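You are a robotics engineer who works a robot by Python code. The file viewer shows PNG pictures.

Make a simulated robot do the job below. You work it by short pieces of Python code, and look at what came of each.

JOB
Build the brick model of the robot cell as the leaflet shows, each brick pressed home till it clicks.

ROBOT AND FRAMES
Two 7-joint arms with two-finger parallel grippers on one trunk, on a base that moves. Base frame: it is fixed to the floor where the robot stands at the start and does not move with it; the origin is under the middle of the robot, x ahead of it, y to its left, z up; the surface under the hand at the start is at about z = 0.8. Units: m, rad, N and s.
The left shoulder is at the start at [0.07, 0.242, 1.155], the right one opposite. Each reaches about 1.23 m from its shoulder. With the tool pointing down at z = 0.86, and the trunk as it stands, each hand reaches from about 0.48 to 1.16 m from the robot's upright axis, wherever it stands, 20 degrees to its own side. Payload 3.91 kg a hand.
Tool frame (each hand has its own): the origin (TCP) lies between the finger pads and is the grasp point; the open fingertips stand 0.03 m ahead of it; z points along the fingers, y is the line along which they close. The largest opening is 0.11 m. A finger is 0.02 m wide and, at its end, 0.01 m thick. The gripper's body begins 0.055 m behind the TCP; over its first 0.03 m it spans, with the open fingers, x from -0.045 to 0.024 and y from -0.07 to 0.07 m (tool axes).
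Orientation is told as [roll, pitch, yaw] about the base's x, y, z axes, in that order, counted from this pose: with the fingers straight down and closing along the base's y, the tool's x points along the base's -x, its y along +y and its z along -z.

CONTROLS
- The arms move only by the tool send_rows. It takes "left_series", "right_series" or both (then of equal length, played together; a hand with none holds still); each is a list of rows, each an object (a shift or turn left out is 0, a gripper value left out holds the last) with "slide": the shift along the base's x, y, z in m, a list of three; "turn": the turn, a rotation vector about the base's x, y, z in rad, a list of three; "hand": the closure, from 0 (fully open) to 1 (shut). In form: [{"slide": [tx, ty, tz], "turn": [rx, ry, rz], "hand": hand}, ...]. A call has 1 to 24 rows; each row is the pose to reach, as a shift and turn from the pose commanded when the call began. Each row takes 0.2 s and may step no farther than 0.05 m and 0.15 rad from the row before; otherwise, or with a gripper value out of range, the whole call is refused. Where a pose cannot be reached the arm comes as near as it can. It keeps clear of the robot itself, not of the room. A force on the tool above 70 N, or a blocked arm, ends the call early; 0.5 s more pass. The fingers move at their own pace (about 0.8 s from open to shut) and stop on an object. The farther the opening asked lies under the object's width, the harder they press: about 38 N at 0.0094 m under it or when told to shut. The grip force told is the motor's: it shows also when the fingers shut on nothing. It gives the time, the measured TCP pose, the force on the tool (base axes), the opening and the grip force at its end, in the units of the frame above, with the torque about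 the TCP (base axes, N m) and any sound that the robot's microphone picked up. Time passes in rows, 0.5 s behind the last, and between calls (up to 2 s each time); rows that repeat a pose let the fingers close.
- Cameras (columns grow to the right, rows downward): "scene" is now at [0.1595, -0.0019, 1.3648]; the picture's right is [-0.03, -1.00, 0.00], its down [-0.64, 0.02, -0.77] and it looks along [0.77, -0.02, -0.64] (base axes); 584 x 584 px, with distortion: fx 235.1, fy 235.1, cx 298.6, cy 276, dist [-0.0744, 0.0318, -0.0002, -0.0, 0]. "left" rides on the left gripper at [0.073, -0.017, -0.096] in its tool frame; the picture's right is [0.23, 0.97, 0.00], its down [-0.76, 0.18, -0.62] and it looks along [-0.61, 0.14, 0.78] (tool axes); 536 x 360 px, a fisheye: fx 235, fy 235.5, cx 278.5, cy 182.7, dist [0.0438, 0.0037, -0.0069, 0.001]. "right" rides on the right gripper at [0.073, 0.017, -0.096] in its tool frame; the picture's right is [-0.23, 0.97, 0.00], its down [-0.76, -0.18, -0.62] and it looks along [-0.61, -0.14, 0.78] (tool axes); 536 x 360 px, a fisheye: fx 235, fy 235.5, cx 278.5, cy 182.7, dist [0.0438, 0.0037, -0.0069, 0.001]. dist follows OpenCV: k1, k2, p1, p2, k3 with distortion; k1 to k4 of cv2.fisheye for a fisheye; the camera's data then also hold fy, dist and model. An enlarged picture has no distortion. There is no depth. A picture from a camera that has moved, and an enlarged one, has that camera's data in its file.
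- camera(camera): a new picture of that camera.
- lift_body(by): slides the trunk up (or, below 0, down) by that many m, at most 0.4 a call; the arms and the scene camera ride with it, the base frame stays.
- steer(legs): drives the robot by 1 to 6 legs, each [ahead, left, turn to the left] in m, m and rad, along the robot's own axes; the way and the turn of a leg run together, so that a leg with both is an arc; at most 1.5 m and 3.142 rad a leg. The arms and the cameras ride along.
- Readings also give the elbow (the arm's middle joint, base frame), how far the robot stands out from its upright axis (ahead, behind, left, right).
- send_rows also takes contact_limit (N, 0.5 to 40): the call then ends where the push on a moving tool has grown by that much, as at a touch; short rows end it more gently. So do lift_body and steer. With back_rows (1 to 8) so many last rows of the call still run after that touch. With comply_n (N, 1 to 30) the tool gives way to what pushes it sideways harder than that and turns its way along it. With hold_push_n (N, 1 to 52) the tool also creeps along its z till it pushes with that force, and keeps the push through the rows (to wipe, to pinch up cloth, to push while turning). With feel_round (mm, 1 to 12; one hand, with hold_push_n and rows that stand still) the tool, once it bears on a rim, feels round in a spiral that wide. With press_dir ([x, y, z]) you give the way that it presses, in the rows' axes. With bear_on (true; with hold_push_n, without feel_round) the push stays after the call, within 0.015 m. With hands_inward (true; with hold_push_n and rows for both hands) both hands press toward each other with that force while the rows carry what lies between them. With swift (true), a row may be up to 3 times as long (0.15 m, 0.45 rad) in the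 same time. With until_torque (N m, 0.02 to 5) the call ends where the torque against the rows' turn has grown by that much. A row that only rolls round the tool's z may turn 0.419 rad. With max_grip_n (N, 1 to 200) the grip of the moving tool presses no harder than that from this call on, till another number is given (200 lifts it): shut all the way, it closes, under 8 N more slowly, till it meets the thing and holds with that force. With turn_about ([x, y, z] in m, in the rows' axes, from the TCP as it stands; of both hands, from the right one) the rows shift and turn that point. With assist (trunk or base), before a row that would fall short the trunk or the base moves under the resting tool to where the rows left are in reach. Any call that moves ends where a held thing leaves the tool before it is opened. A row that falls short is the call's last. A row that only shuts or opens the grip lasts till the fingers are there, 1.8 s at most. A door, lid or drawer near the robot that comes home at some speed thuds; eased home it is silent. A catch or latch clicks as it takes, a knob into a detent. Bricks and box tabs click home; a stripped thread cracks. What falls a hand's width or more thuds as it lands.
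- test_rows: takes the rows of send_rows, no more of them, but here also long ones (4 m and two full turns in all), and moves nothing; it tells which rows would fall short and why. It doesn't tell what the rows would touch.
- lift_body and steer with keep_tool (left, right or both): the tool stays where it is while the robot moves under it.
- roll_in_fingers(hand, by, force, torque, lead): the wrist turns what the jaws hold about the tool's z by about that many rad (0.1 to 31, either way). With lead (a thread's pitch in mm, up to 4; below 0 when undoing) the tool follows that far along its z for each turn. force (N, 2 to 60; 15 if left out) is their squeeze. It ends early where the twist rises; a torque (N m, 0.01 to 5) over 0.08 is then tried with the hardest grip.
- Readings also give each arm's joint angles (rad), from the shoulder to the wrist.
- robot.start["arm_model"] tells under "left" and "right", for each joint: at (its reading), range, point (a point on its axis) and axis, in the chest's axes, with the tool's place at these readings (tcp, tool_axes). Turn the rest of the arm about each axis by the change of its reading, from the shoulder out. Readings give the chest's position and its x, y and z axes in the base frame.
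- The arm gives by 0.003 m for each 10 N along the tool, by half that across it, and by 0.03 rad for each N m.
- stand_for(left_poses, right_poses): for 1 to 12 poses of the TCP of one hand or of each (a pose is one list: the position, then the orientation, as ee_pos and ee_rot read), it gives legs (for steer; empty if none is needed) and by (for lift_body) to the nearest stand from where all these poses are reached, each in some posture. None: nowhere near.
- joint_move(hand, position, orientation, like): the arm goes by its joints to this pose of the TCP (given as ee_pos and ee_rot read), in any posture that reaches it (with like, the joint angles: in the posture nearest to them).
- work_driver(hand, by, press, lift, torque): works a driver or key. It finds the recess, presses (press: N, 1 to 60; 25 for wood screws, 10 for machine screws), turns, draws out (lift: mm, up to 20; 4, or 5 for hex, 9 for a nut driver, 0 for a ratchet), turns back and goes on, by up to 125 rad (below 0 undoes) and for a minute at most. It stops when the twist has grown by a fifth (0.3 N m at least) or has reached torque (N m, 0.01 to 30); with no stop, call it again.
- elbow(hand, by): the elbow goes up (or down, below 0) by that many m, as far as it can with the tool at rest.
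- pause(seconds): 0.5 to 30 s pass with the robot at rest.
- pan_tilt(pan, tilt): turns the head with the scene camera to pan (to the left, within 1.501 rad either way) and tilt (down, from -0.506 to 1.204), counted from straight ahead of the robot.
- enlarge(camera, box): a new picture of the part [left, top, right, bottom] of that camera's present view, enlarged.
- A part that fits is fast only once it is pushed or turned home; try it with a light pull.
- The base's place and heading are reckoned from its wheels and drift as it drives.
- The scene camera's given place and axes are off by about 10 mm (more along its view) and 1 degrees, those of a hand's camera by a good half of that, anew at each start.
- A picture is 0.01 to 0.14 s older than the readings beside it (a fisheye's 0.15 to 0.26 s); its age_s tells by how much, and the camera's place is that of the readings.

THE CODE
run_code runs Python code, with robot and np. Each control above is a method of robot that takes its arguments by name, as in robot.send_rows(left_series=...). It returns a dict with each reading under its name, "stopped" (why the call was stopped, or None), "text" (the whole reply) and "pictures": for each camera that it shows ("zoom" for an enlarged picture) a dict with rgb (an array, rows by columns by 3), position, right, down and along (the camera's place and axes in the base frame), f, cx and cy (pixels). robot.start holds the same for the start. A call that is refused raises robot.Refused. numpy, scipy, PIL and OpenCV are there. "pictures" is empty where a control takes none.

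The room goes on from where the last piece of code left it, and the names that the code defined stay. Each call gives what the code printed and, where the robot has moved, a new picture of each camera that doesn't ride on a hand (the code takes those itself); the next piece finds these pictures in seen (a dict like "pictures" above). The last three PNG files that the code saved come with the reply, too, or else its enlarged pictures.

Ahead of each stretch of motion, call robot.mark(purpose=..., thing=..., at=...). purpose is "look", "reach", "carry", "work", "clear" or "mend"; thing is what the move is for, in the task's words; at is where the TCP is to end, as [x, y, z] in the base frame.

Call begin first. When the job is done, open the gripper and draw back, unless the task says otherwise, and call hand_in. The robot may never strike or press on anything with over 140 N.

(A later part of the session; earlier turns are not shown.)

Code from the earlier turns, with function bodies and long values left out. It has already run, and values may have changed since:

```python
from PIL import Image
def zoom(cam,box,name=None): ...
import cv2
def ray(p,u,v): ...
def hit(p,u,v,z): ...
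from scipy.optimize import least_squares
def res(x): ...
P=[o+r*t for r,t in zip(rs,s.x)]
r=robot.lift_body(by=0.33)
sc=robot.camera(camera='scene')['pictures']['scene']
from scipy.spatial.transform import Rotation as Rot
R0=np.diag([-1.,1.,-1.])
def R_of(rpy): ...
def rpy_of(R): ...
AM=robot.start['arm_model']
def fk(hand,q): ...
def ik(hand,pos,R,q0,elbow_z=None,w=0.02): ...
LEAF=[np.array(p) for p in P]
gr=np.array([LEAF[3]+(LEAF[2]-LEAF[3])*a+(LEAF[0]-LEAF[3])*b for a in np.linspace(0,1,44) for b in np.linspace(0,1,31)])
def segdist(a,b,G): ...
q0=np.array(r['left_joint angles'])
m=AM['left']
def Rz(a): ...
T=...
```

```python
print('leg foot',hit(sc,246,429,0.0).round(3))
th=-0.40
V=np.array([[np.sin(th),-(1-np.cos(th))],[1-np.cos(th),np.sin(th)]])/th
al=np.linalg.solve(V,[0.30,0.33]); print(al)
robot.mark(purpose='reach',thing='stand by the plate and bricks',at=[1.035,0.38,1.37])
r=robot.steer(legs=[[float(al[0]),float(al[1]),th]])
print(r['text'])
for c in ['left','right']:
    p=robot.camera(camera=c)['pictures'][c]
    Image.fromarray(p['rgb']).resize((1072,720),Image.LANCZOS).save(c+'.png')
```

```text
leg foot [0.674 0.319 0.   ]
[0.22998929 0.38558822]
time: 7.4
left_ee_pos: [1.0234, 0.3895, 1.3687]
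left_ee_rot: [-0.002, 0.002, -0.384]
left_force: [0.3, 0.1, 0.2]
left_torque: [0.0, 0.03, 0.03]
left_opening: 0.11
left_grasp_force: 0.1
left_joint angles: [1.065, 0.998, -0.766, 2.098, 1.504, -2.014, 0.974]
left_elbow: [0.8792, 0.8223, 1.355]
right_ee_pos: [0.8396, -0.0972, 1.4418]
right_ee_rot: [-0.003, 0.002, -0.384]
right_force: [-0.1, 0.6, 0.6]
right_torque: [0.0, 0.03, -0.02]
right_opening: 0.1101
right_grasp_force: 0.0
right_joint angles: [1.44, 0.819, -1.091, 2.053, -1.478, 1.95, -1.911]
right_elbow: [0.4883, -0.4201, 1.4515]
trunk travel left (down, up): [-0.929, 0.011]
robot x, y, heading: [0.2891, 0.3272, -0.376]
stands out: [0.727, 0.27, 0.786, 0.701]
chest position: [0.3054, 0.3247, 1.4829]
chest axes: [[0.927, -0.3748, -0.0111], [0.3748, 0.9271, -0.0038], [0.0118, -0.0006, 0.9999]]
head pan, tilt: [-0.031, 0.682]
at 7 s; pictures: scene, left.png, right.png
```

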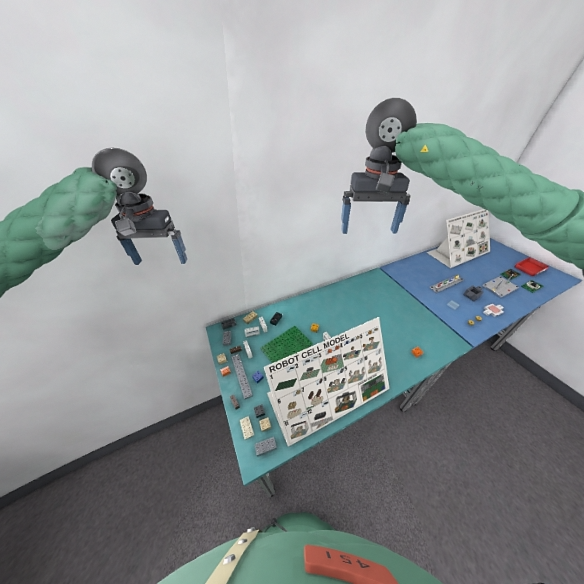

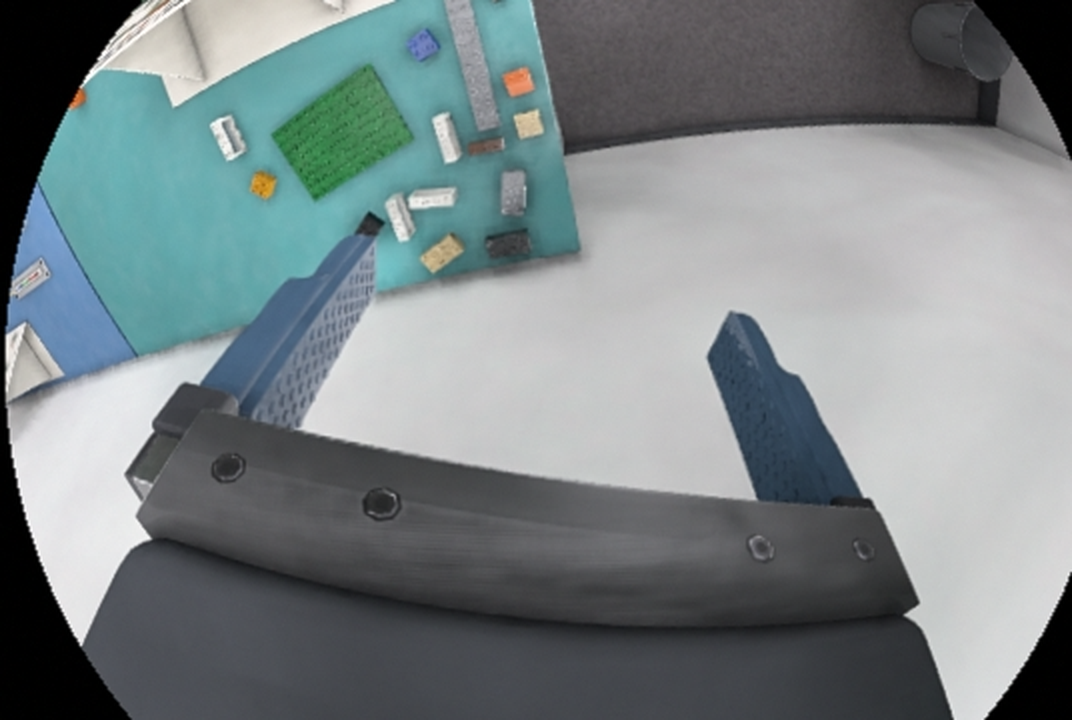

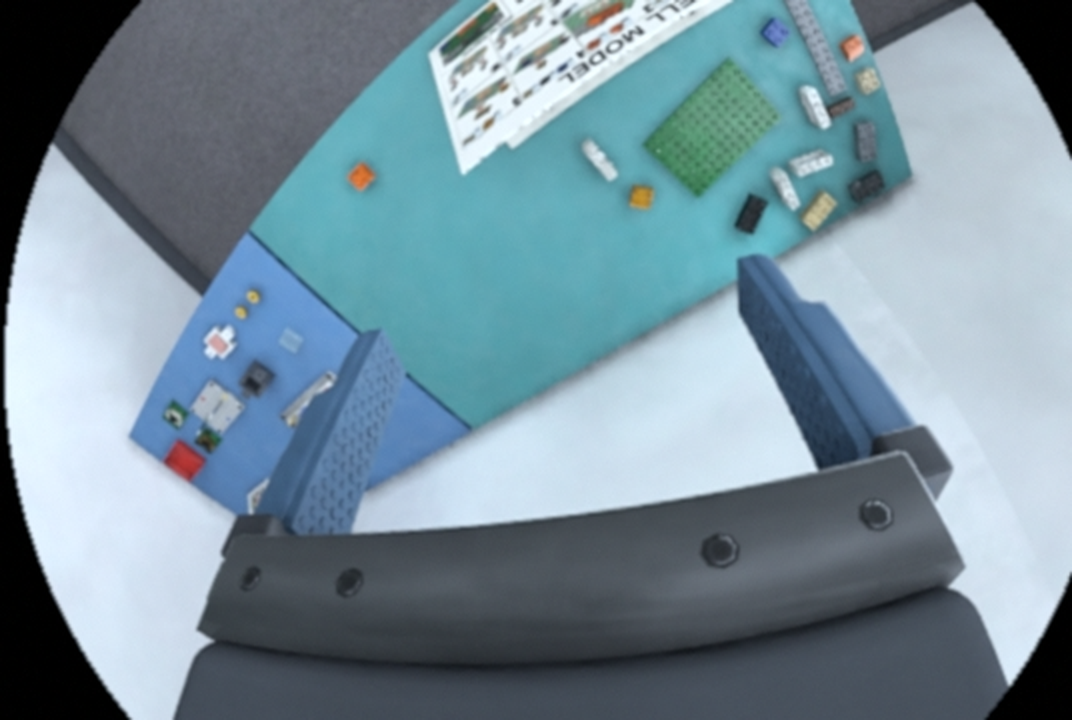

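```python
import pickle,os
ST={'r':r}
def pose(hand,r=None):
    r=r or ST['r']
    return np.array(r[hand+'_ee_pos']),R_of(r[hand+'_ee_rot'])
def camR(p): 
    M=np.array([p['right'],p['down'],p['along']]).T
    u,s,vt=np.linalg.svd(M); return u@vt
def proj(p,X):
    X=np.atleast_2d(X); c=(X-np.array(p['position']))@camR(p)
    f=p['f']; fy=p.get('fy',f)
    if p.get('dist') is not None:
        K=np.array([[f,0,p['cx']],[0,fy,p['cy']],[0,0,1]],float)
        if 'fish' in str(p.get('model','')):
            return cv2.fisheye.projectPoints(c.reshape(-1,1,3),np.zeros(3),np.zeros(3),K,np.array(p['dist'],float))[0].reshape(-1,2)
        return cv2.projectPoints(c.reshape(-1,1,3),np.zeros(3),np.zeros(3),K,np.array(p['dist'],float))[0].reshape(-1,2)
    return np.c_[p['cx']+f*c[:,0]/c[:,2],p['cy']+fy*c[:,1]/c[:,2]]
SHOTS=[]
def shot(cam,X,half,name=None,full=None):
    full=full or robot.camera(camera=cam)['pictures'][cam]
    u,v=proj(full,np.array(X,float))[0]
    H,W=full['rgb'].shape[:2]
    u=float(np.clip(u,half,W-half)); v=float(np.clip(v,half,H-half))
    rr=robot.enlarge(camera=cam,box=[int(round(u-half)),int(round(v-half)),int(round(u-half))+2*half,int(round(v-half))+2*half])
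    z=dict(rr['pictures']['zoom']); z['cam']=cam; z['id']=len(SHOTS)
    z['full_R']=camR(full); z['full_pos']=np.array(full['position'])
    if cam!='scene': z['tcp'],z['toolR']=pose(cam)
    SHOTS.append(z)
    if name: Image.fromarray(z['rgb']).save(name)
    return z
sL=shot('left',[1.01,0.07,0.806],45,'a.png')
sR=shot('right',[1.01,0.07,0.806],45,'b.png')
sS=shot('scene',[1.01,0.07,0.806],40,'c.png')
for z in (sL,sR,sS): print({k:v for k,v in z.items() if k not in('rgb',)})
print(robot.enlarge(camera='left',box=[100,10,190,100])['text'])
```

```text
{'position': array([0.9516, 0.4025, 1.4655]), 'right': array([ 0.1531,  0.9883, -0.0017]), 'down': array([ 0.7754, -0.1191,  0.6201]), 'along': array([ 0.6126, -0.0963, -0.7844]), 'f': 875.3, 'cx': 791.0, 'cy': 799.9, 'age_s': 0.218, 'cam': 'left', 'id': 0, 'full_R': array([[ 0.15312002,  0.7753991 ,  0.61262591],
       [ 0.98820613, -0.11907603, -0.09627849],
       [-0.00170519,  0.62014284, -0.78448706]]), 'full_pos': array([0.9516, 0.4025, 1.4655]), 'tcp': array([1.0234, 0.3895, 1.3687]), 'toolR': array([[-0.92717167,  0.37462769, -0.00260361],
       [ 0.3746314 ,  0.92717317, -0.00110508],
       [ 0.002     , -0.00199999, -0.999996  ]])}
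{'position': array([ 0.7784, -0.0556,  1.5365]), 'right': array([ 0.5747,  0.8183, -0.0045]), 'down': array([ 0.6432, -0.4483,  0.6208]), 'along': array([ 0.506 , -0.3597, -0.784 ]), 'f': 939.0, 'cx': -114.7, 'cy': 835.9, 'age_s': 0.225, 'cam': 'right', 'id': 1, 'full_R': array([[ 0.57472542,  0.64317278,  0.50598367],
       [ 0.81833389, -0.44828683, -0.35967841],
       [-0.00450955,  0.62077991, -0.78397192]]), 'full_pos': array([ 0.7784, -0.0556,  1.5365]), 'tcp': array([ 0.8396, -0.0972,  1.4418]), 'toolR': array([[-0.92717167,  0.3746249 , -0.00297823],
       [ 0.3746314 ,  0.9271716 , -0.00203226],
       [ 0.002     , -0.00299999, -0.9999935 ]])}
{'position': array([0.444 , 0.2668, 1.6939]), 'right': array([-0.4031, -0.9151,  0.0042]), 'down': array([-0.5865,  0.2549, -0.7688]), 'along': array([ 0.7025, -0.3124, -0.6395]), 'f': 1676.4, 'cx': 376.5, 'cy': -200.0, 'age_s': 0.114, 'cam': 'scene', 'id': 2, 'full_R': array([[-0.40314232, -0.58651143,  0.70248175],
       [-0.91512776,  0.25486692, -0.31238444],
       [ 0.00417769, -0.76879594, -0.63948053]]), 'full_pos': array([0.444 , 0.2668, 1.6939])}
3.06 times; it has an f, cx and cy of its own
at 7 s; pictures: a.png, b.png, c.png
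```

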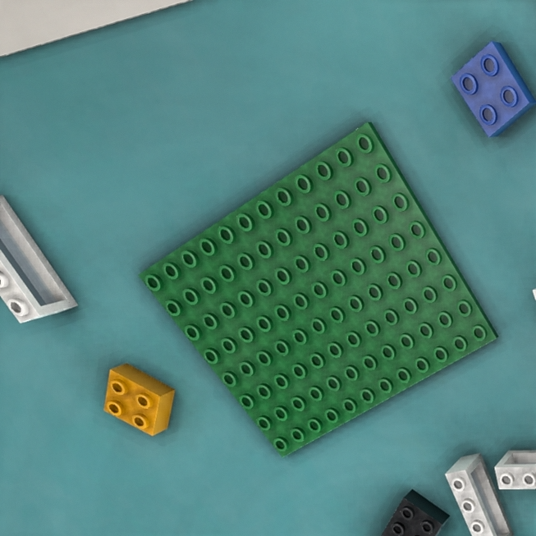

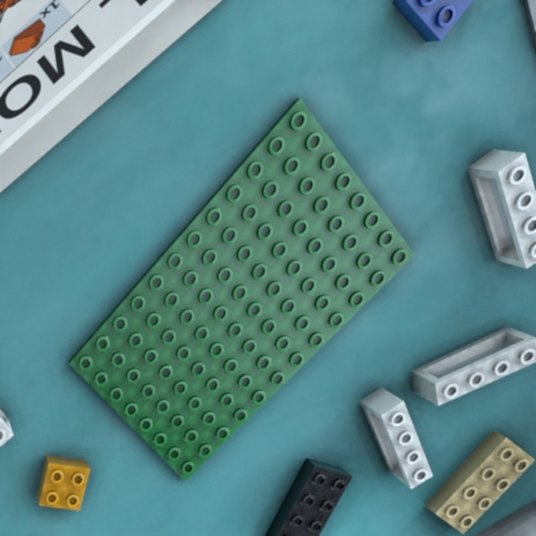

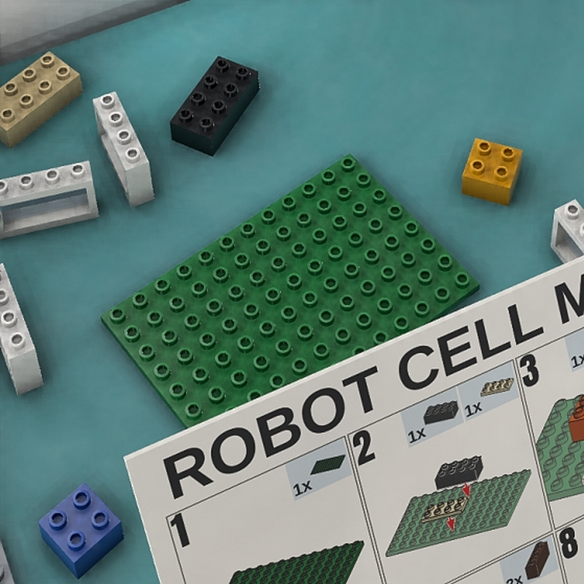

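```python
from PIL import ImageDraw
def ortho(p,c,half,z,res=0.0005,yaw=0.0,halfy=None):
    n=int(round(2*half/res)); m=n if halfy is None else int(round(2*halfy/res))
    a=-(np.arange(n)-(n-1)/2)*res; b=-(np.arange(m)-(m-1)/2)*res
    A,B=np.meshgrid(a,b,indexing='ij')
    cy_,sy_=np.cos(yaw),np.sin(yaw)
    X=np.stack([c[0]+A*cy_-B*sy_,c[1]+A*sy_+B*cy_,np.full_like(A,z)],-1).reshape(-1,3)
    uv=proj(p,X).reshape(n,m,2).astype(np.float32)
    return cv2.remap(p['rgb'],uv[...,0],uv[...,1],cv2.INTER_CUBIC)
def gridmap(p,c,half,z,res,name,step=0.05,halfy=None):
    im=Image.fromarray(ortho(p,c,half,z,res,halfy=halfy)); d=ImageDraw.Draw(im); m,n=im.size
    hy=halfy or half
    for x in np.arange(np.ceil((c[0]-half)/step),np.floor((c[0]+half)/step)+1)*step:
        v=(n-1)/2-(x-c[0])/res; d.line([(0,v),(m,v)],fill=(255,255,0),width=1); d.text((2,v),'%.2f'%x,fill=(255,0,0))
    for y in np.arange(np.ceil((c[1]-hy)/step),np.floor((c[1]+hy)/step)+1)*step:
        u=(m-1)/2-(y-c[1])/res; d.line([(u,0),(u,n)],fill=(255,255,0),width=1); d.text((u+2,2),'%.2f'%y,fill=(255,0,0))
    im.save(name)
s1=shot('left',[1.05,0.2,0.81],100)
s2=shot('scene',[0.92,0.2,0.81],90)
gridmap(s1,[1.08,0.14],0.22,0.82,0.0005,'a.png',halfy=0.28)
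gridmap(s2,[0.95,0.14],0.36,0.82,0.0007,'b.png',halfy=0.28)
s3=shot('left',[0.9,0.0,0.85],100,'c.png')
```

```text
at 7 s; pictures: a.png, b.png, c.png
```

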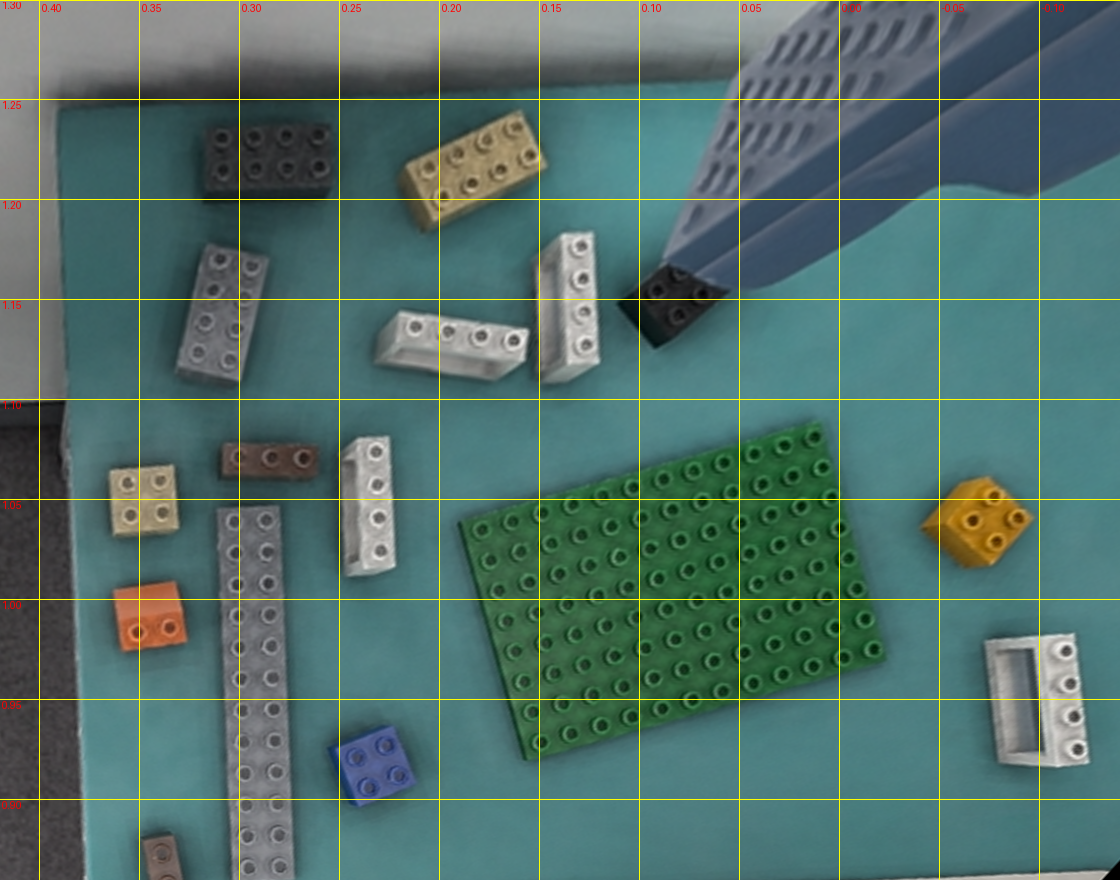

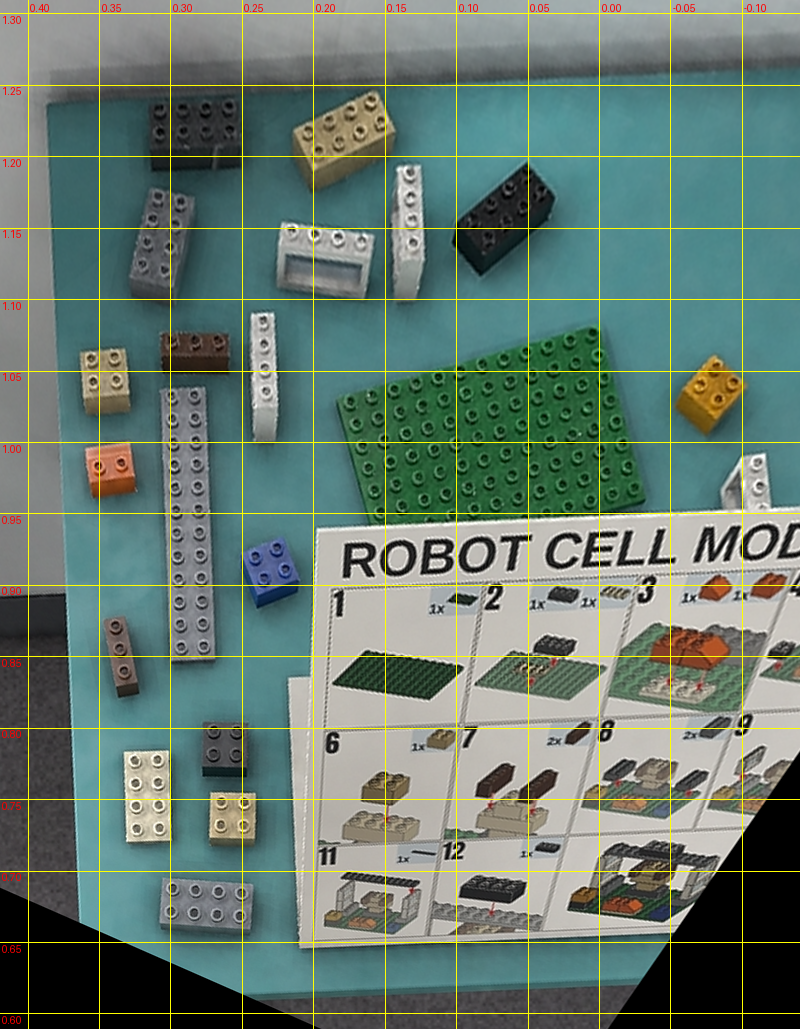

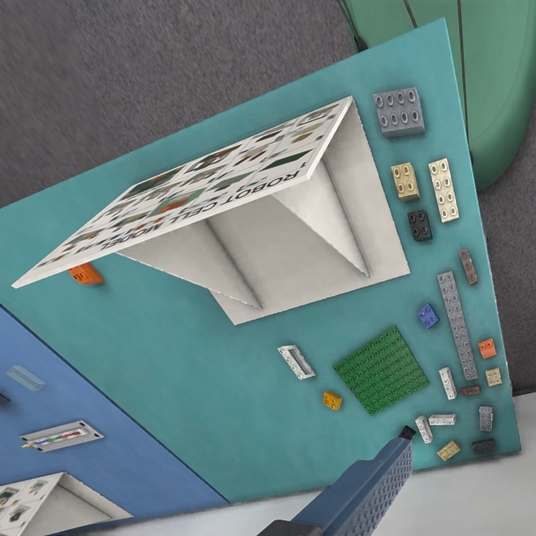

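```python
def overlay(p,segs=(),pts=(),name=None,scale=2,crop=None):
    im=Image.fromarray(p['rgb']); im=im.resize((im.size[0]*scale,im.size[1]*scale),Image.BICUBIC); d=ImageDraw.Draw(im)
    for s in segs:
        uv=(proj(p,np.array(s))+0.5)*scale-0.5
        d.line([tuple(x) for x in uv],fill=(255,0,0),width=1)
    if len(pts):
        for u,v in (proj(p,np.array(pts))+0.5)*scale-0.5: d.ellipse([u-2,v-2,u+2,v+2],outline=(255,0,255))
    if crop: im=im.crop(crop)
    if name: im.save(name)
    return im
tp,tR=pose('left')
FS=[]
for sgn,nm in((-1,'a.png'),(1,'b.png')):
    z=shot('left',tp+tR@np.array([0,sgn*0.057,0.012]),40); FS.append(z)
    y=sgn*0.055
    loop=[[0.01,y,-0.02],[0.01,y,0.03],[-0.01,y,0.03],[-0.01,y,-0.02]]
    l2=[[0.01,y,0.03],[0.01,y+sgn*0.01,0.03],[0.01,y+sgn*0.01,0.0]]
    overlay(z,[tp+np.array(loop)@tR.T,tp+np.array(l2)@tR.T],name=nm)
```

```text
at 7 s; pictures: a.png, b.png
```

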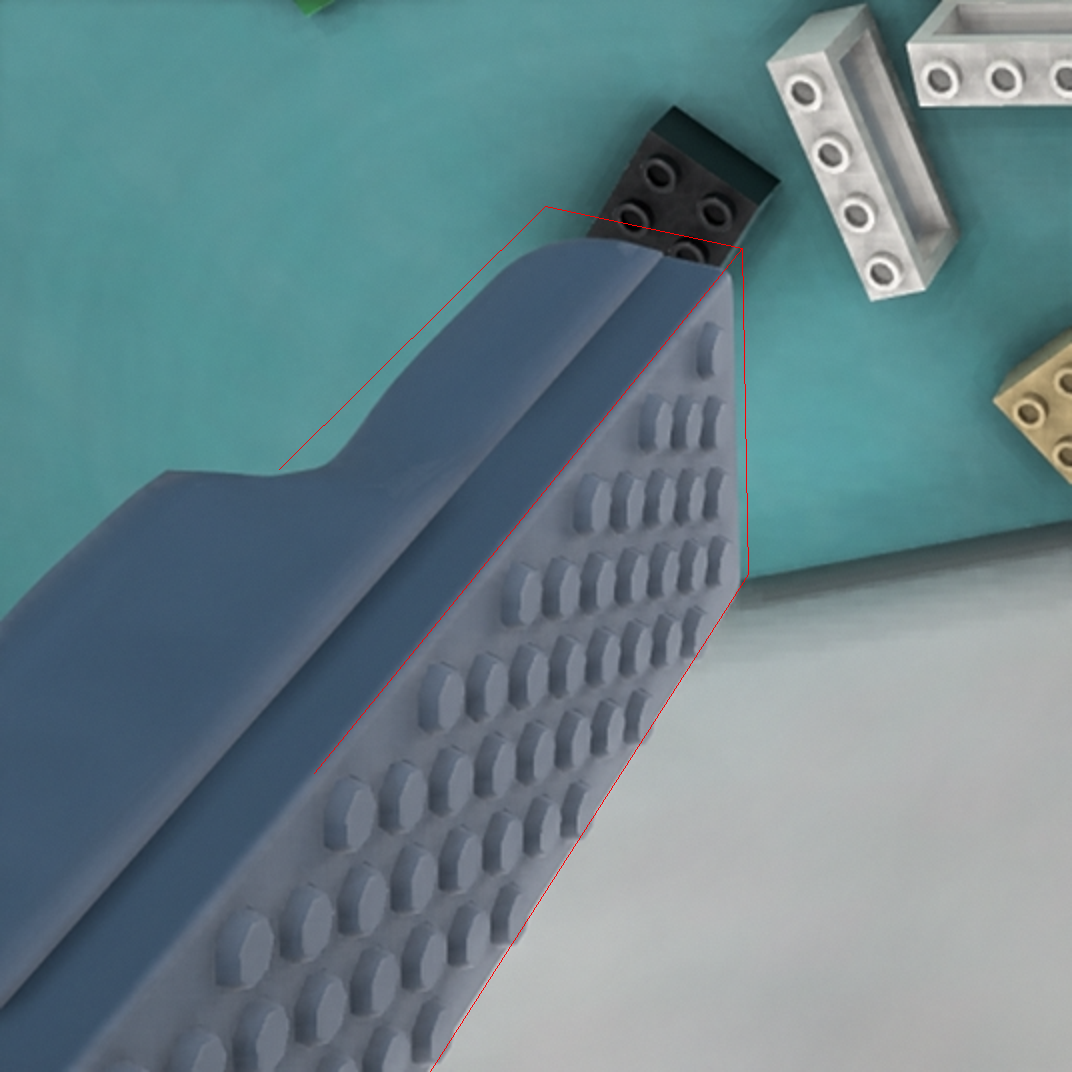

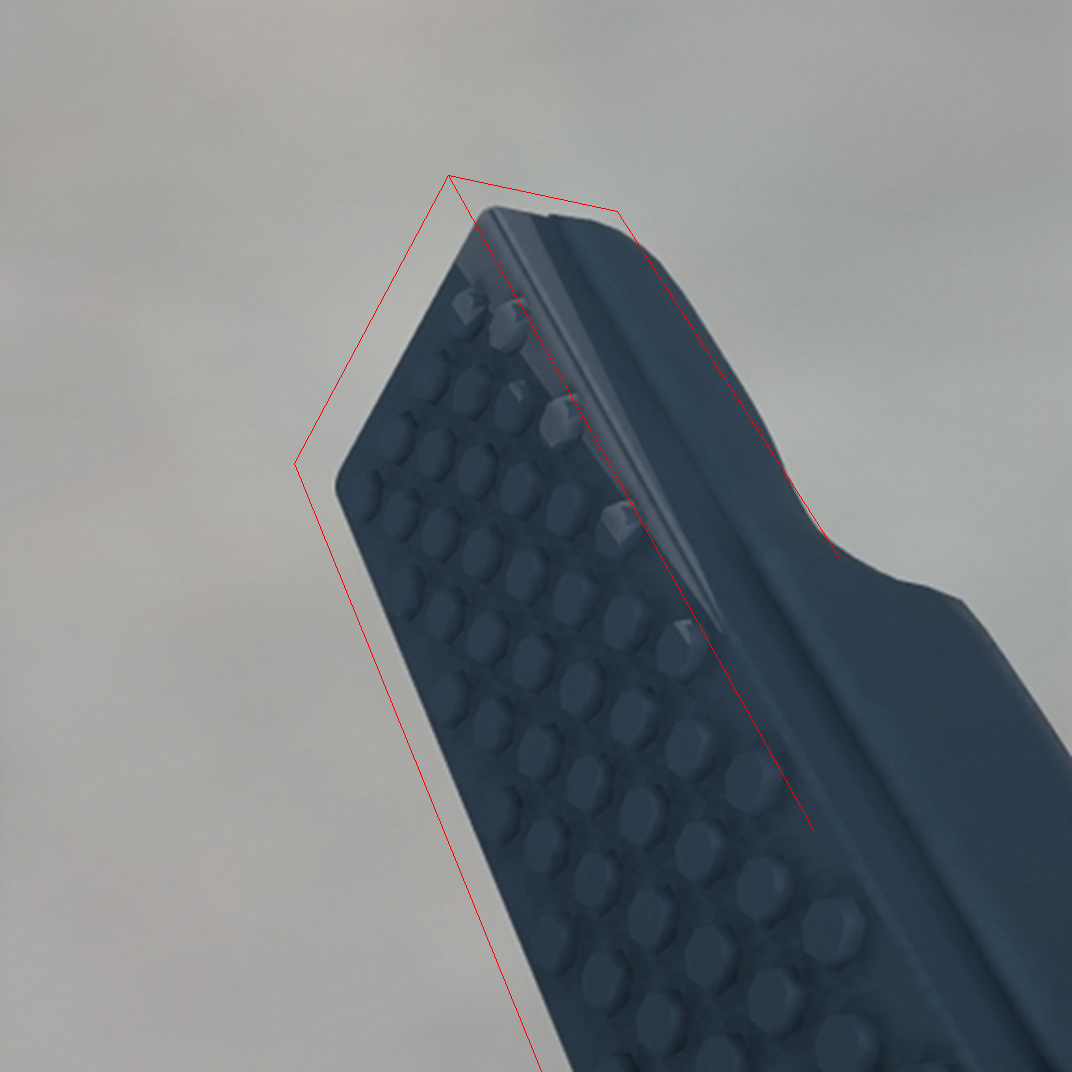

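```python
for i in range(3):
    rr=robot.camera(camera='left')
    print(list(rr.keys()), rr['text'][:300]); p=rr['pictures']['left']; print(p['position'],p['right'],p['along'])
rr=robot.test_rows(left_series=[{'slide':[0.0,-0.1,-0.2]}]); print(rr)
print(ST['r']['left_ee_pos'], ST['r']['left_ee_rot'])
p0=robot.start['pictures']; print(p0.keys())
```

```text
['stopped', 'text', 'taken', 'pictures'] taken
[0.9516 0.4025 1.4655] [ 0.1531  0.9883 -0.0017] [ 0.6126 -0.0963 -0.7844]
['stopped', 'text', 'taken', 'pictures'] taken
[0.9516 0.4025 1.4655] [ 0.1531  0.9883 -0.0017] [ 0.6126 -0.0963 -0.7844]
['stopped', 'text', 'taken', 'pictures'] taken
[0.9516 0.4025 1.4655] [ 0.1531  0.9883 -0.0017] [ 0.6126 -0.0963 -0.7844]
{'stopped': None, 'text': 'every row is in reach', 'every row is in reach': '', 'pictures': {}}
[1.0234, 0.3895, 1.3687] [-0.002, 0.002, -0.384]
dict_keys(['scene', 'right', 'left'])
at 7 s; pictures: scene
```

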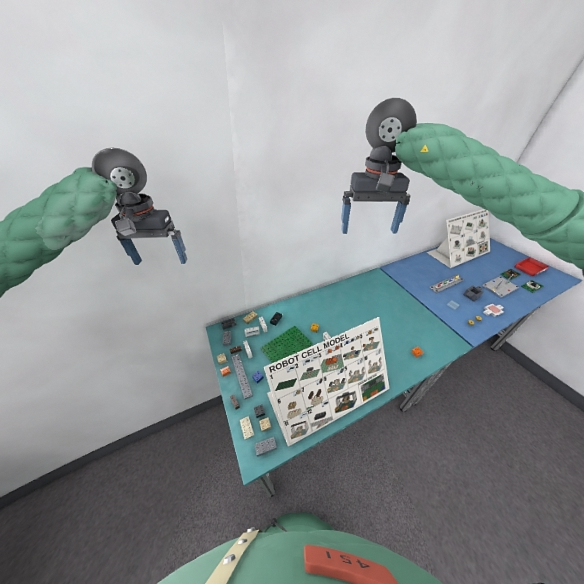

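```python
MOUNT={}
for h in ('left','right'):
    p=robot.start['pictures'][h]; tp,tR=pose(h,robot.start)
    MOUNT[h]=(tR.T@(np.array(p['position'])-tp), tR.T@camR(p)); print(MOUNT[h][0].round(4),MOUNT[h][1].T.round(4))
MOUNT['left']=(np.array([0.073,-0.017,-0.096]),MOUNT['left'][1]); MOUNT['right']=(np.array([0.073,0.017,-0.096]),MOUNT['right'][1])
def tool_from_cam(hand,p):
    t,Rm=MOUNT[hand]; Rt=camR(p)@Rm.T
    return np.array(p['position'])-Rt@t,Rt
def now(hand):
    return tool_from_cam(hand,robot.camera(camera=hand)['pictures'][hand])
LOG=[]
def brief(r,hand):
    ST['r']=r; LOG.append({k:v for k,v in r.items() if k!='pictures'})
    print('t',r['time'],'pos',r[hand+'_ee_pos'],'rot',r[hand+'_ee_rot'],'F',r[hand+'_force'],'T',r[hand+'_torque'],'open',r[hand+'_opening'],r[hand+'_grasp_force'],'elbow',r[hand+'_elbow'],'stop',r['stopped'])
    known=('time','left_','right_','trunk travel','robot x','stands out','chest','head pan')
    ex=[l for l in r['text'].split('\n') if not l.startswith(known)]
    if ex: print('  >>',ex)
def path_rows(p0,R0_,wps,Rs,hands=None,vmax=0.045,wmax=0.135,rad=0.04,end_slow=True,maxrows=24):
    """wps: way points after p0; Rs: orientation at each; hands: closure at each. Rounded corners, eased ends."""
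    Pn=[np.array(p0)]+[np.array(w,float) for w in wps]
    rv=[np.zeros(3)]+[Rot.from_matrix(R@R0_.T).as_rotvec() if np.shape(R)==(3,3) else np.array(R) for R in Rs]
    Q=[np.r_[a,b] for a,b in zip(Pn,rv)]
    if hands is not None: Q=[np.r_[q,h] for q,h in zip(Q,hands)]
    dense=[Q[0]]
    for i in range(1,len(Q)-1):
        l0=np.linalg.norm(Pn[i]-Pn[i-1]); l1=np.linalg.norm(Pn[i+1]-Pn[i])
        a=Q[i]+(Q[i-1]-Q[i])*min(0.5,rad/max(l0,1e-6)); b=Q[i]+(Q[i+1]-Q[i])*min(0.5,rad/max(l1,1e-6))
        s=dense[-1]; dense+= [s+(a-s)*t for t in np.linspace(0,1,30)[1:]]
        dense+=[(1-t)**2*a+2*t*(1-t)*Q[i]+t*t*b for t in np.linspace(0,1,20)[1:]]
    s=dense[-1]; dense+=[s+(Q[-1]-s)*t for t in np.linspace(0,1,30)[1:]]
    D=np.array(dense); dd=np.diff(D,axis=0)
    cost=np.r_[0,np.cumsum(np.maximum(np.linalg.norm(dd[:,:3],axis=1)/vmax,np.linalg.norm(dd[:,3:6],axis=1)/wmax)+1e-9)]
    tot=cost[-1]
    head=[0.45,0.8]; tail=[0.75,0.45,0.2] if end_slow else [0.7]
    nmid=max(0,int(np.ceil(tot-sum(head)-sum(tail))))
    steps=np.array(head+[1.0]*nmid+tail)
    if tot<1.2: steps=np.array([0.3,0.45,0.25]) if tot>0.3 else np.array([0.6,0.4])
    s=np.cumsum(steps)/steps.sum()*tot
    return np.array([np.interp(s,cost,D[:,k]) for k in range(D.shape[1])]).T
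def run_rows(hand,p0,Dm,**kw):
    r=None; base_p=np.array(p0); base_R=np.eye(3)
    for i in range(0,len(Dm),24):
        rows=[]
        for q in Dm[i:i+24]:
            row={'slide':(q[:3]-base_p).round(5).tolist(),'turn':Rot.from_matrix(Rot.from_rotvec(q[3:6]).as_matrix()@base_R.T).as_rotvec().round(5).tolist()}
            if len(q)>6: row['hand']=float(np.clip(q[6],0,1))
            rows.append(row)
        r=robot.send_rows(**{hand+'_series':rows},**kw); brief(r,hand)
        if r['stopped']: break
        base_p=q[:3].copy(); base_R=Rot.from_rotvec(q[3:6]).as_matrix()
    return r
HAND={'left':0.0,'right':0.0}
def clos(op): return 1-op/0.11
def go(hand,wps,Rs,ops=None,test=True,kw={},**pk):
    p0,Rc=now(hand)
    hands=None if ops is None else [HAND[hand]]+[clos(o) for o in ops]
    Dm=path_rows(p0,Rc,wps,Rs,hands,**pk)
    if test:
        sub=Dm if len(Dm)<=24 else Dm[np.linspace(0,len(Dm)-1,24).round().astype(int)]
        t=robot.test_rows(**{hand+'_series':[{'slide':(q[:3]-p0).tolist(),'turn':q[3:6].tolist()} for q in sub]})
        if 'every row is in reach' not in t['text']: print('TEST:',t['text']); return None
    r=run_rows(hand,p0,Dm,**kw)
    if hands is not None: HAND[hand]=hands[-1]
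    return r
print(now('left')[0],rpy_of(now('left')[1]))
robot.mark(purpose='reach',thing='dark grey 2x4 brick',at=[1.215,0.287,0.838])
r=go('left',[[1.135,0.32,1.04]],[R_of([0,-0.10,-0.12])],ops=[0.095])
print(r['left_joint angles'],r['chest position'])
print(now('left')[0],rpy_of(now('left')[1]))
p=robot.camera(camera='left')['pictures']['left']; Image.fromarray(p['rgb']).resize((1072,720),Image.LANCZOS).save('left.png')
m1=shot('left',[1.20,0.25,0.82],45,'a.png')
```

```text
[ 0.0729 -0.0168 -0.0957] [[ 0.2262  0.9741 -0.0044]
 [-0.7624  0.1742 -0.6232]
 [-0.6063  0.1444  0.7821]]
[ 0.0712  0.0156 -0.095 ] [[-0.2276  0.9738 -0.0012]
 [-0.7606 -0.1786 -0.6242]
 [-0.6081 -0.1411  0.7813]]
[1.0252153  0.39054162 1.36920989] [-0.00686624  0.00240996 -0.38192834]
t 10.8 pos [1.1314, 0.3171, 1.0426] rot [0.001, -0.1, -0.118] F [0.3, 0.0, -0.1] T [0.01, -0.03, -0.04] open 0.0958 0.1 elbow [0.8742, 0.7688, 1.2671] stop None
  >> ["left joints allow a turn about the tool's z of: [4.189, -2.618]"]
[0.911, 0.864, -1.136, 1.737, 1.054, -1.494, 1.056] [0.3014, 0.3205, 1.4846]
[1.13059371 0.31872378 1.0439826 ] [-0.0019734  -0.10180257 -0.11885158]
at 11 s; pictures: scene, left.png, a.png
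```

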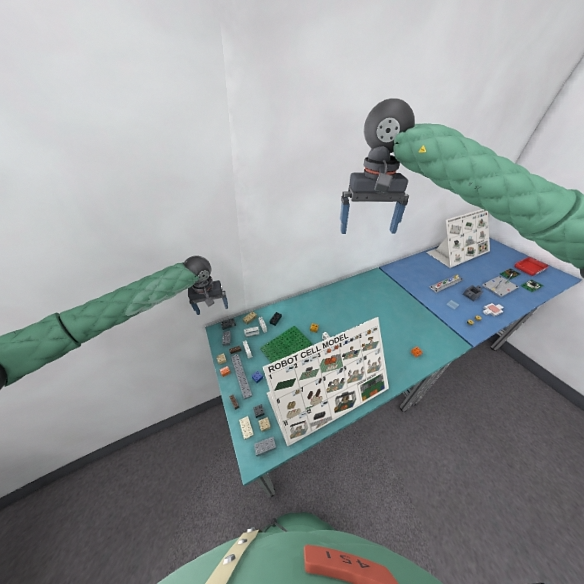

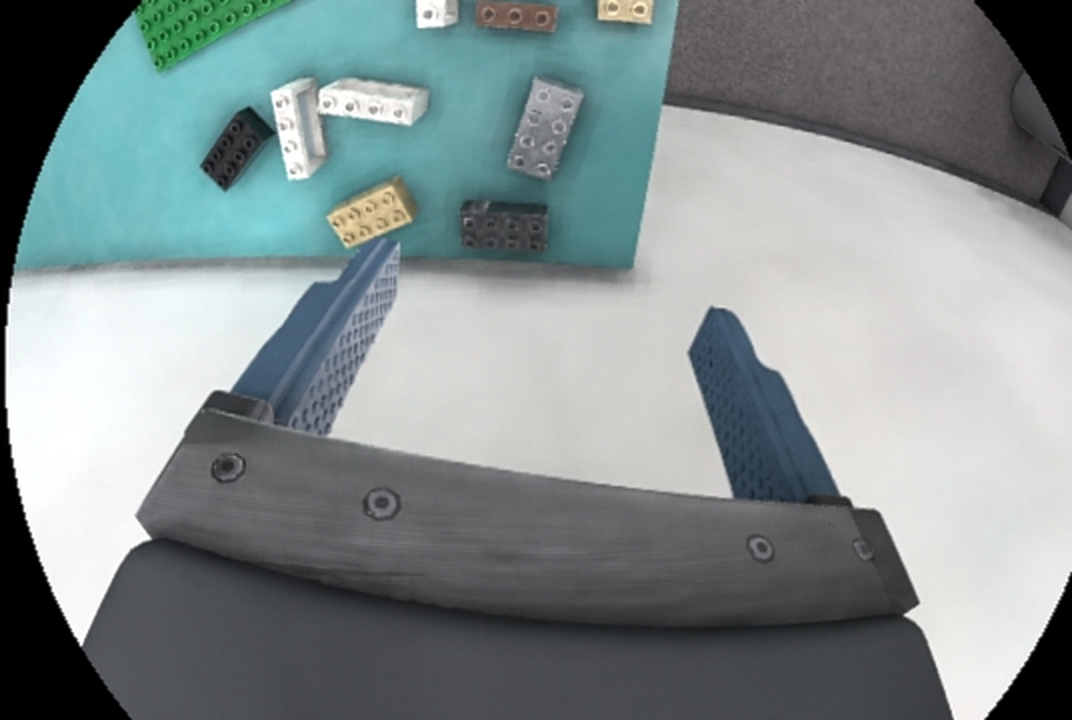

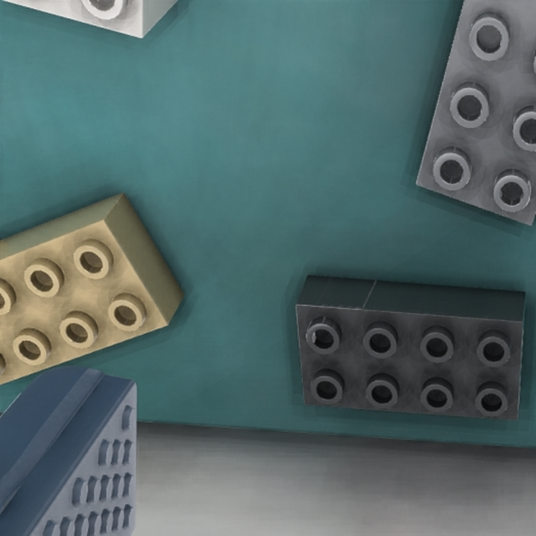

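```python
from scipy import ndimage as ndi
PITCH=0.016; BH=0.0192; PH=0.0064
G=dict(hs=0.0036,ro=0.0048,ri=0.0032,gap=0.0002)
def part(nx,ny,H,studs=None,outline=True):
    if studs is None: studs=[((i-(nx-1)/2)*PITCH,(j-(ny-1)/2)*PITCH) for i in range(nx) for j in range(ny)]
    return dict(nx=nx,ny=ny,H=H,studs=np.array(studs),outline=outline)
def edges(pt,g=None,ns=20):
    g=g or G; X=[];Tn=[];kind=[]
    a=np.arange(ns)*2*np.pi/ns
    for s in pt['studs']:
        for k,rr in ((0,g['ri']),(1,g['ro'])):
            X.append(np.c_[s[0]+rr*np.cos(a),s[1]+rr*np.sin(a),np.full(ns,pt['H']+g['hs'])]); Tn.append(np.c_[-np.sin(a),np.cos(a),0*a]); kind+=[k]*ns
    if pt['outline']:
        hx=pt['nx']*PITCH/2-g['gap']; hy=pt['ny']*PITCH/2-g['gap']
        for sg in (-1,1):
            t=np.linspace(-1,1,pt['nx']*6+2)[1:-1]; X.append(np.c_[t*hx,0*t+sg*hy,0*t+pt['H']]); Tn.append(np.tile([1.,0,0],(len(t),1))); kind+=[2]*len(t)
            t=np.linspace(-1,1,pt['ny']*6+2)[1:-1]; X.append(np.c_[0*t+sg*hx,t*hy,0*t+pt['H']]); Tn.append(np.tile([0,1.,0],(len(t),1))); kind+=[2]*len(t)
    return np.vstack(X),np.vstack(Tn),np.array(kind)
def Rp(x): # x = [x,y,z,yaw,tiltx,tilty]
    return Rot.from_rotvec([x[4],x[5],0]).as_matrix()@Rz(x[3])
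def grads(p,sig):
    key=('g',sig)
    if key not in p:
        im=np.sqrt(p['rgb'].astype(np.float32)/255+0.01)
        im=cv2.GaussianBlur(im,(0,0),sig)
        p[key]=(cv2.Sobel(im,cv2.CV_32F,1,0,ksize=3)/8,cv2.Sobel(im,cv2.CV_32F,0,1,ksize=3)/8)
    return p[key]
def resp(p,uv,n,sig):
    gx,gy=grads(p,sig); sh=uv.shape[:-1]
    u=uv[...,0].astype(np.float32).reshape(-1,sh[-1]); v=uv[...,1].astype(np.float32).reshape(-1,sh[-1])
    a=cv2.remap(gx,u,v,cv2.INTER_LINEAR).reshape(*sh,3); b=cv2.remap(gy,u,v,cv2.INTER_LINEAR).reshape(*sh,3)
    return np.linalg.norm(a*n[...,0:1]+b*n[...,1:2],axis=-1)
def pj(p,X):
    if 'R' not in p: p['R']=camR(p)
    c=(X-p['position'])@p['R']
    return np.stack([p['cx']+p['f']*c[...,0]/c[...,2],p['cy']+p['f']*c[...,1]/c[...,2]],-1)
def normals(p,W,Tw):
    uv=pj(p,W); t=pj(p,W+1e-5*Tw)-uv; t/=np.linalg.norm(t,axis=-1,keepdims=True)
    return uv,np.stack([t[:,1],-t[:,0]],-1)
def mmpx(p,x): return 1000*abs((np.array(x[:3])-p['position'])@camR(p)[:,2])/p['f']
def visible(p,W):
    uv=pj(p,W); H,Wd=p['rgb'].shape[:2]
    ok=(uv[:,0]>3)&(uv[:,0]<Wd-4)&(uv[:,1]>3)&(uv[:,1]<H-4)
    o=np.array(p['position'])
    for (c,Rb,h) in p.get('occ',[]):   # boxes: centre, axes, half sizes
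        a=(o-c)@Rb; d=(W-o)@Rb
        with np.errstate(divide='ignore',invalid='ignore'):
            t1=(-h-a)/d; t2=(h-a)/d
        tn=np.minimum(t1,t2).max(1); tf=np.maximum(t1,t2).min(1)
        ok&=~((tn<tf)&(tn<0.995)&(tf>0))
    return ok
def coarse(p,pt,x0,rng=0.006,yr=0.08,step=0.0005,zs=(0,)):
    X,Tn,kind=edges(pt,ns=12); x0=np.r_[x0,np.zeros(6-len(x0))]; s=mmpx(p,x0); sig=round(max(0.8,0.35/s),1)
    L=np.abs(X[:,:2]).max(); best=(-1,None)
    ds=np.arange(-rng,rng+1e-9,step); DX,DY=[a.ravel() for a in np.meshgrid(ds,ds)]
    for dz in zs:
      for dy in np.arange(-yr,yr+1e-9,min(max(yr,1e-3),1.2*step/L)):
        x=x0.copy(); x[3]+=dy; x[2]+=dz; R=Rp(x); W=X@R.T+x[:3]; ok=visible(p,W)
        if ok.sum()<10: continue
        W=W[ok]; uv,n=normals(p,W,Tn[ok]@R.T)
        # keep the same line of sight when z changes
        off=np.zeros(3)
        if dz!=0:
            d=x0[:3]-p['position']; off=d/d[2]*dz; off[2]=0
        UV=pj(p,W[None]+off+np.c_[DX,DY,0*DX][:,None])
        sc_=np.sqrt(resp(p,UV,n[None],sig)).mean(1); i=sc_.argmax()
        if sc_[i]>best[0]: x[0]+=DX[i]+off[0]; x[1]+=DY[i]+off[1]; best=(sc_[i],x)
    return best[1]
def find_edges(p,pt,x,kmm,g=None):
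    X,Tn,kind=edges(pt,g); R=Rp(x); W=X@R.T+x[:3]; ok=visible(p,W); idx=np.where(ok)[0]
    if len(idx)<5: return dict(p=p,pt=pt,idx=idx[:0],uv=np.zeros((0,2)),n=np.zeros((0,2)),w=np.zeros(0),s=1)
    uv,n=normals(p,W[ok],Tn[ok]@R.T); s=mmpx(p,x); k=max(1.2,kmm/s)
    sig=round(max(0.7,0.12/s),1)
    ts=np.linspace(-k,k,21); pr=resp(p,uv[:,None]+ts[None,:,None]*n[:,None],n[:,None],sig)
    i=(pr*np.exp(-0.5*(ts/(k*1.2))**2)).argmax(1)
    for _ in range(3):
        ii=np.clip(i,1,19); ar=np.arange(len(i))
        i=np.where(pr[ar,ii+1]>pr[ar,ii],ii+1,np.where(pr[ar,ii-1]>pr[ar,ii],ii-1,ii))
    good=(i>0)&(i<20); i=np.clip(i,1,19); a,b,c=pr[ar,i-1],pr[ar,i],pr[ar,i+1]
    t=ts[i]+np.clip(0.5*(a-c)/np.minimum(a-2*b+c,-1e-9),-1,1)*(ts[1]-ts[0])
    w=np.minimum(1,b/np.percentile(b,60)); good&=w>0.25
    return dict(p=p,pt=pt,idx=idx[good],uv=(uv+t[:,None]*n)[good],n=n[good],w=w[good],s=s,kind=kind[idx[good]],tot=len(idx))
def eres(ob,x,g=None,p=None,X=None):
    if X is None: X=edges(ob['pt'],g)[0]
    W=X[ob['idx']]@Rp(x).T+x[:3]
    return ((pj(p or ob['p'],W)-ob['uv'])*ob['n']).sum(1)*ob['w']*ob['s']
def fit(ps,pt,x0,free=(0,1,2,3),ks=(0.7,0.5,0.4,0.35),verbose=True):
    if isinstance(ps,dict): ps=[ps]
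    x=np.r_[x0,np.zeros(6-len(x0))]; free=list(free); X=edges(pt)[0]
    for k in ks:
        obs=[find_edges(p,pt,x,k) for p in ps]
        def f(d):
            y=x.copy(); y[free]+=d*1e-3
            return np.concatenate([eres(o,y,X=X) for o in obs])
        s=least_squares(f,np.zeros(len(free)),loss='cauchy',f_scale=max(0.06,0.3*obs[0]['s'])); x[free]+=s.x*1e-3
    e=f(0*s.x)
    if verbose: print('fit',x.round(4),'n',len(e),'/',sum(o.get('tot',0) for o in obs),'mad mm %.3f'%np.median(np.abs(e)),'mm/px %.3f'%obs[0]['s'])
    return x,obs
def draw(p,items,name,scale=2,box=False):
    im=cv2.resize((255*(p['rgb']/255.)**0.75).astype(np.uint8),None,fx=scale,fy=scale,interpolation=cv2.INTER_CUBIC)
    for j,(pt,x) in enumerate(items):
        x=np.r_[x,np.zeros(6-len(x))]; X=edges(pt)[0]; W=X@Rp(x).T+x[:3]; W=W[visible(p,W)]
        col=[(255,0,0),(255,0,255),(0,255,255),(255,255,0)][j%4]
        for u,v in (pj(p,W)+0.5)*scale-0.5: cv2.circle(im,(int(round(u*16)),int(round(v*16))),16,col,-1,cv2.LINE_AA,4)
        if box:
            hx=pt['nx']*PITCH/2-G['gap']; hy=pt['ny']*PITCH/2-G['gap']
            B=np.array([[hx,hy,0],[hx,-hy,0],[-hx,-hy,0],[-hx,hy,0]])@Rp(x).T+x[:3]
            cv2.polylines(im,[(((pj(p,B)+0.5)*scale-0.5)*16).round().astype(np.int32)],True,col,1,cv2.LINE_AA,4)
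    if name: Image.fromarray(im).save(name)
    return im
B24=part(4,2,BH)
mg=shot('left',[1.143,0.308,0.82],33); md=shot('left',[1.222,0.287,0.82],28); mt=shot('left',[1.22,0.18,0.82],28)
xg=coarse(mg,B24,[1.143,0.308,0.8,-0.22],rng=0.009,zs=(-0.006,0,0.006)); xg,og=fit(mg,B24,xg)
xd=coarse(md,B24,[1.222,0.287,0.8,1.6],rng=0.009,zs=(-0.006,0,0.006)); xd,od=fit(md,B24,xd)
xt=coarse(mt,B24,[1.218,0.183,0.8,2.0],rng=0.009,zs=(-0.006,0,0.006)); xt,ot=fit(mt,B24,xt)
draw(mg,[(B24,xg)],'a.png',box=True);draw(md,[(B24,xd)],'b.png',box=True);draw(mt,[(B24,xt)],'c.png',box=True);
```

```text
fit [ 1.1369  0.3063  0.8049 -0.2284  0.      0.    ] n 261 / 392 mad mm 0.065 mm/px 0.196
fit [1.2159 0.2834 0.8031 1.6079 0.     0.    ] n 256 / 392 mad mm 0.059 mm/px 0.176
fit [1.2121 0.1792 0.8023 2.0194 0.     0.    ] n 261 / 392 mad mm 0.050 mm/px 0.196
at 11 s; pictures: a.png, b.png, c.png
```

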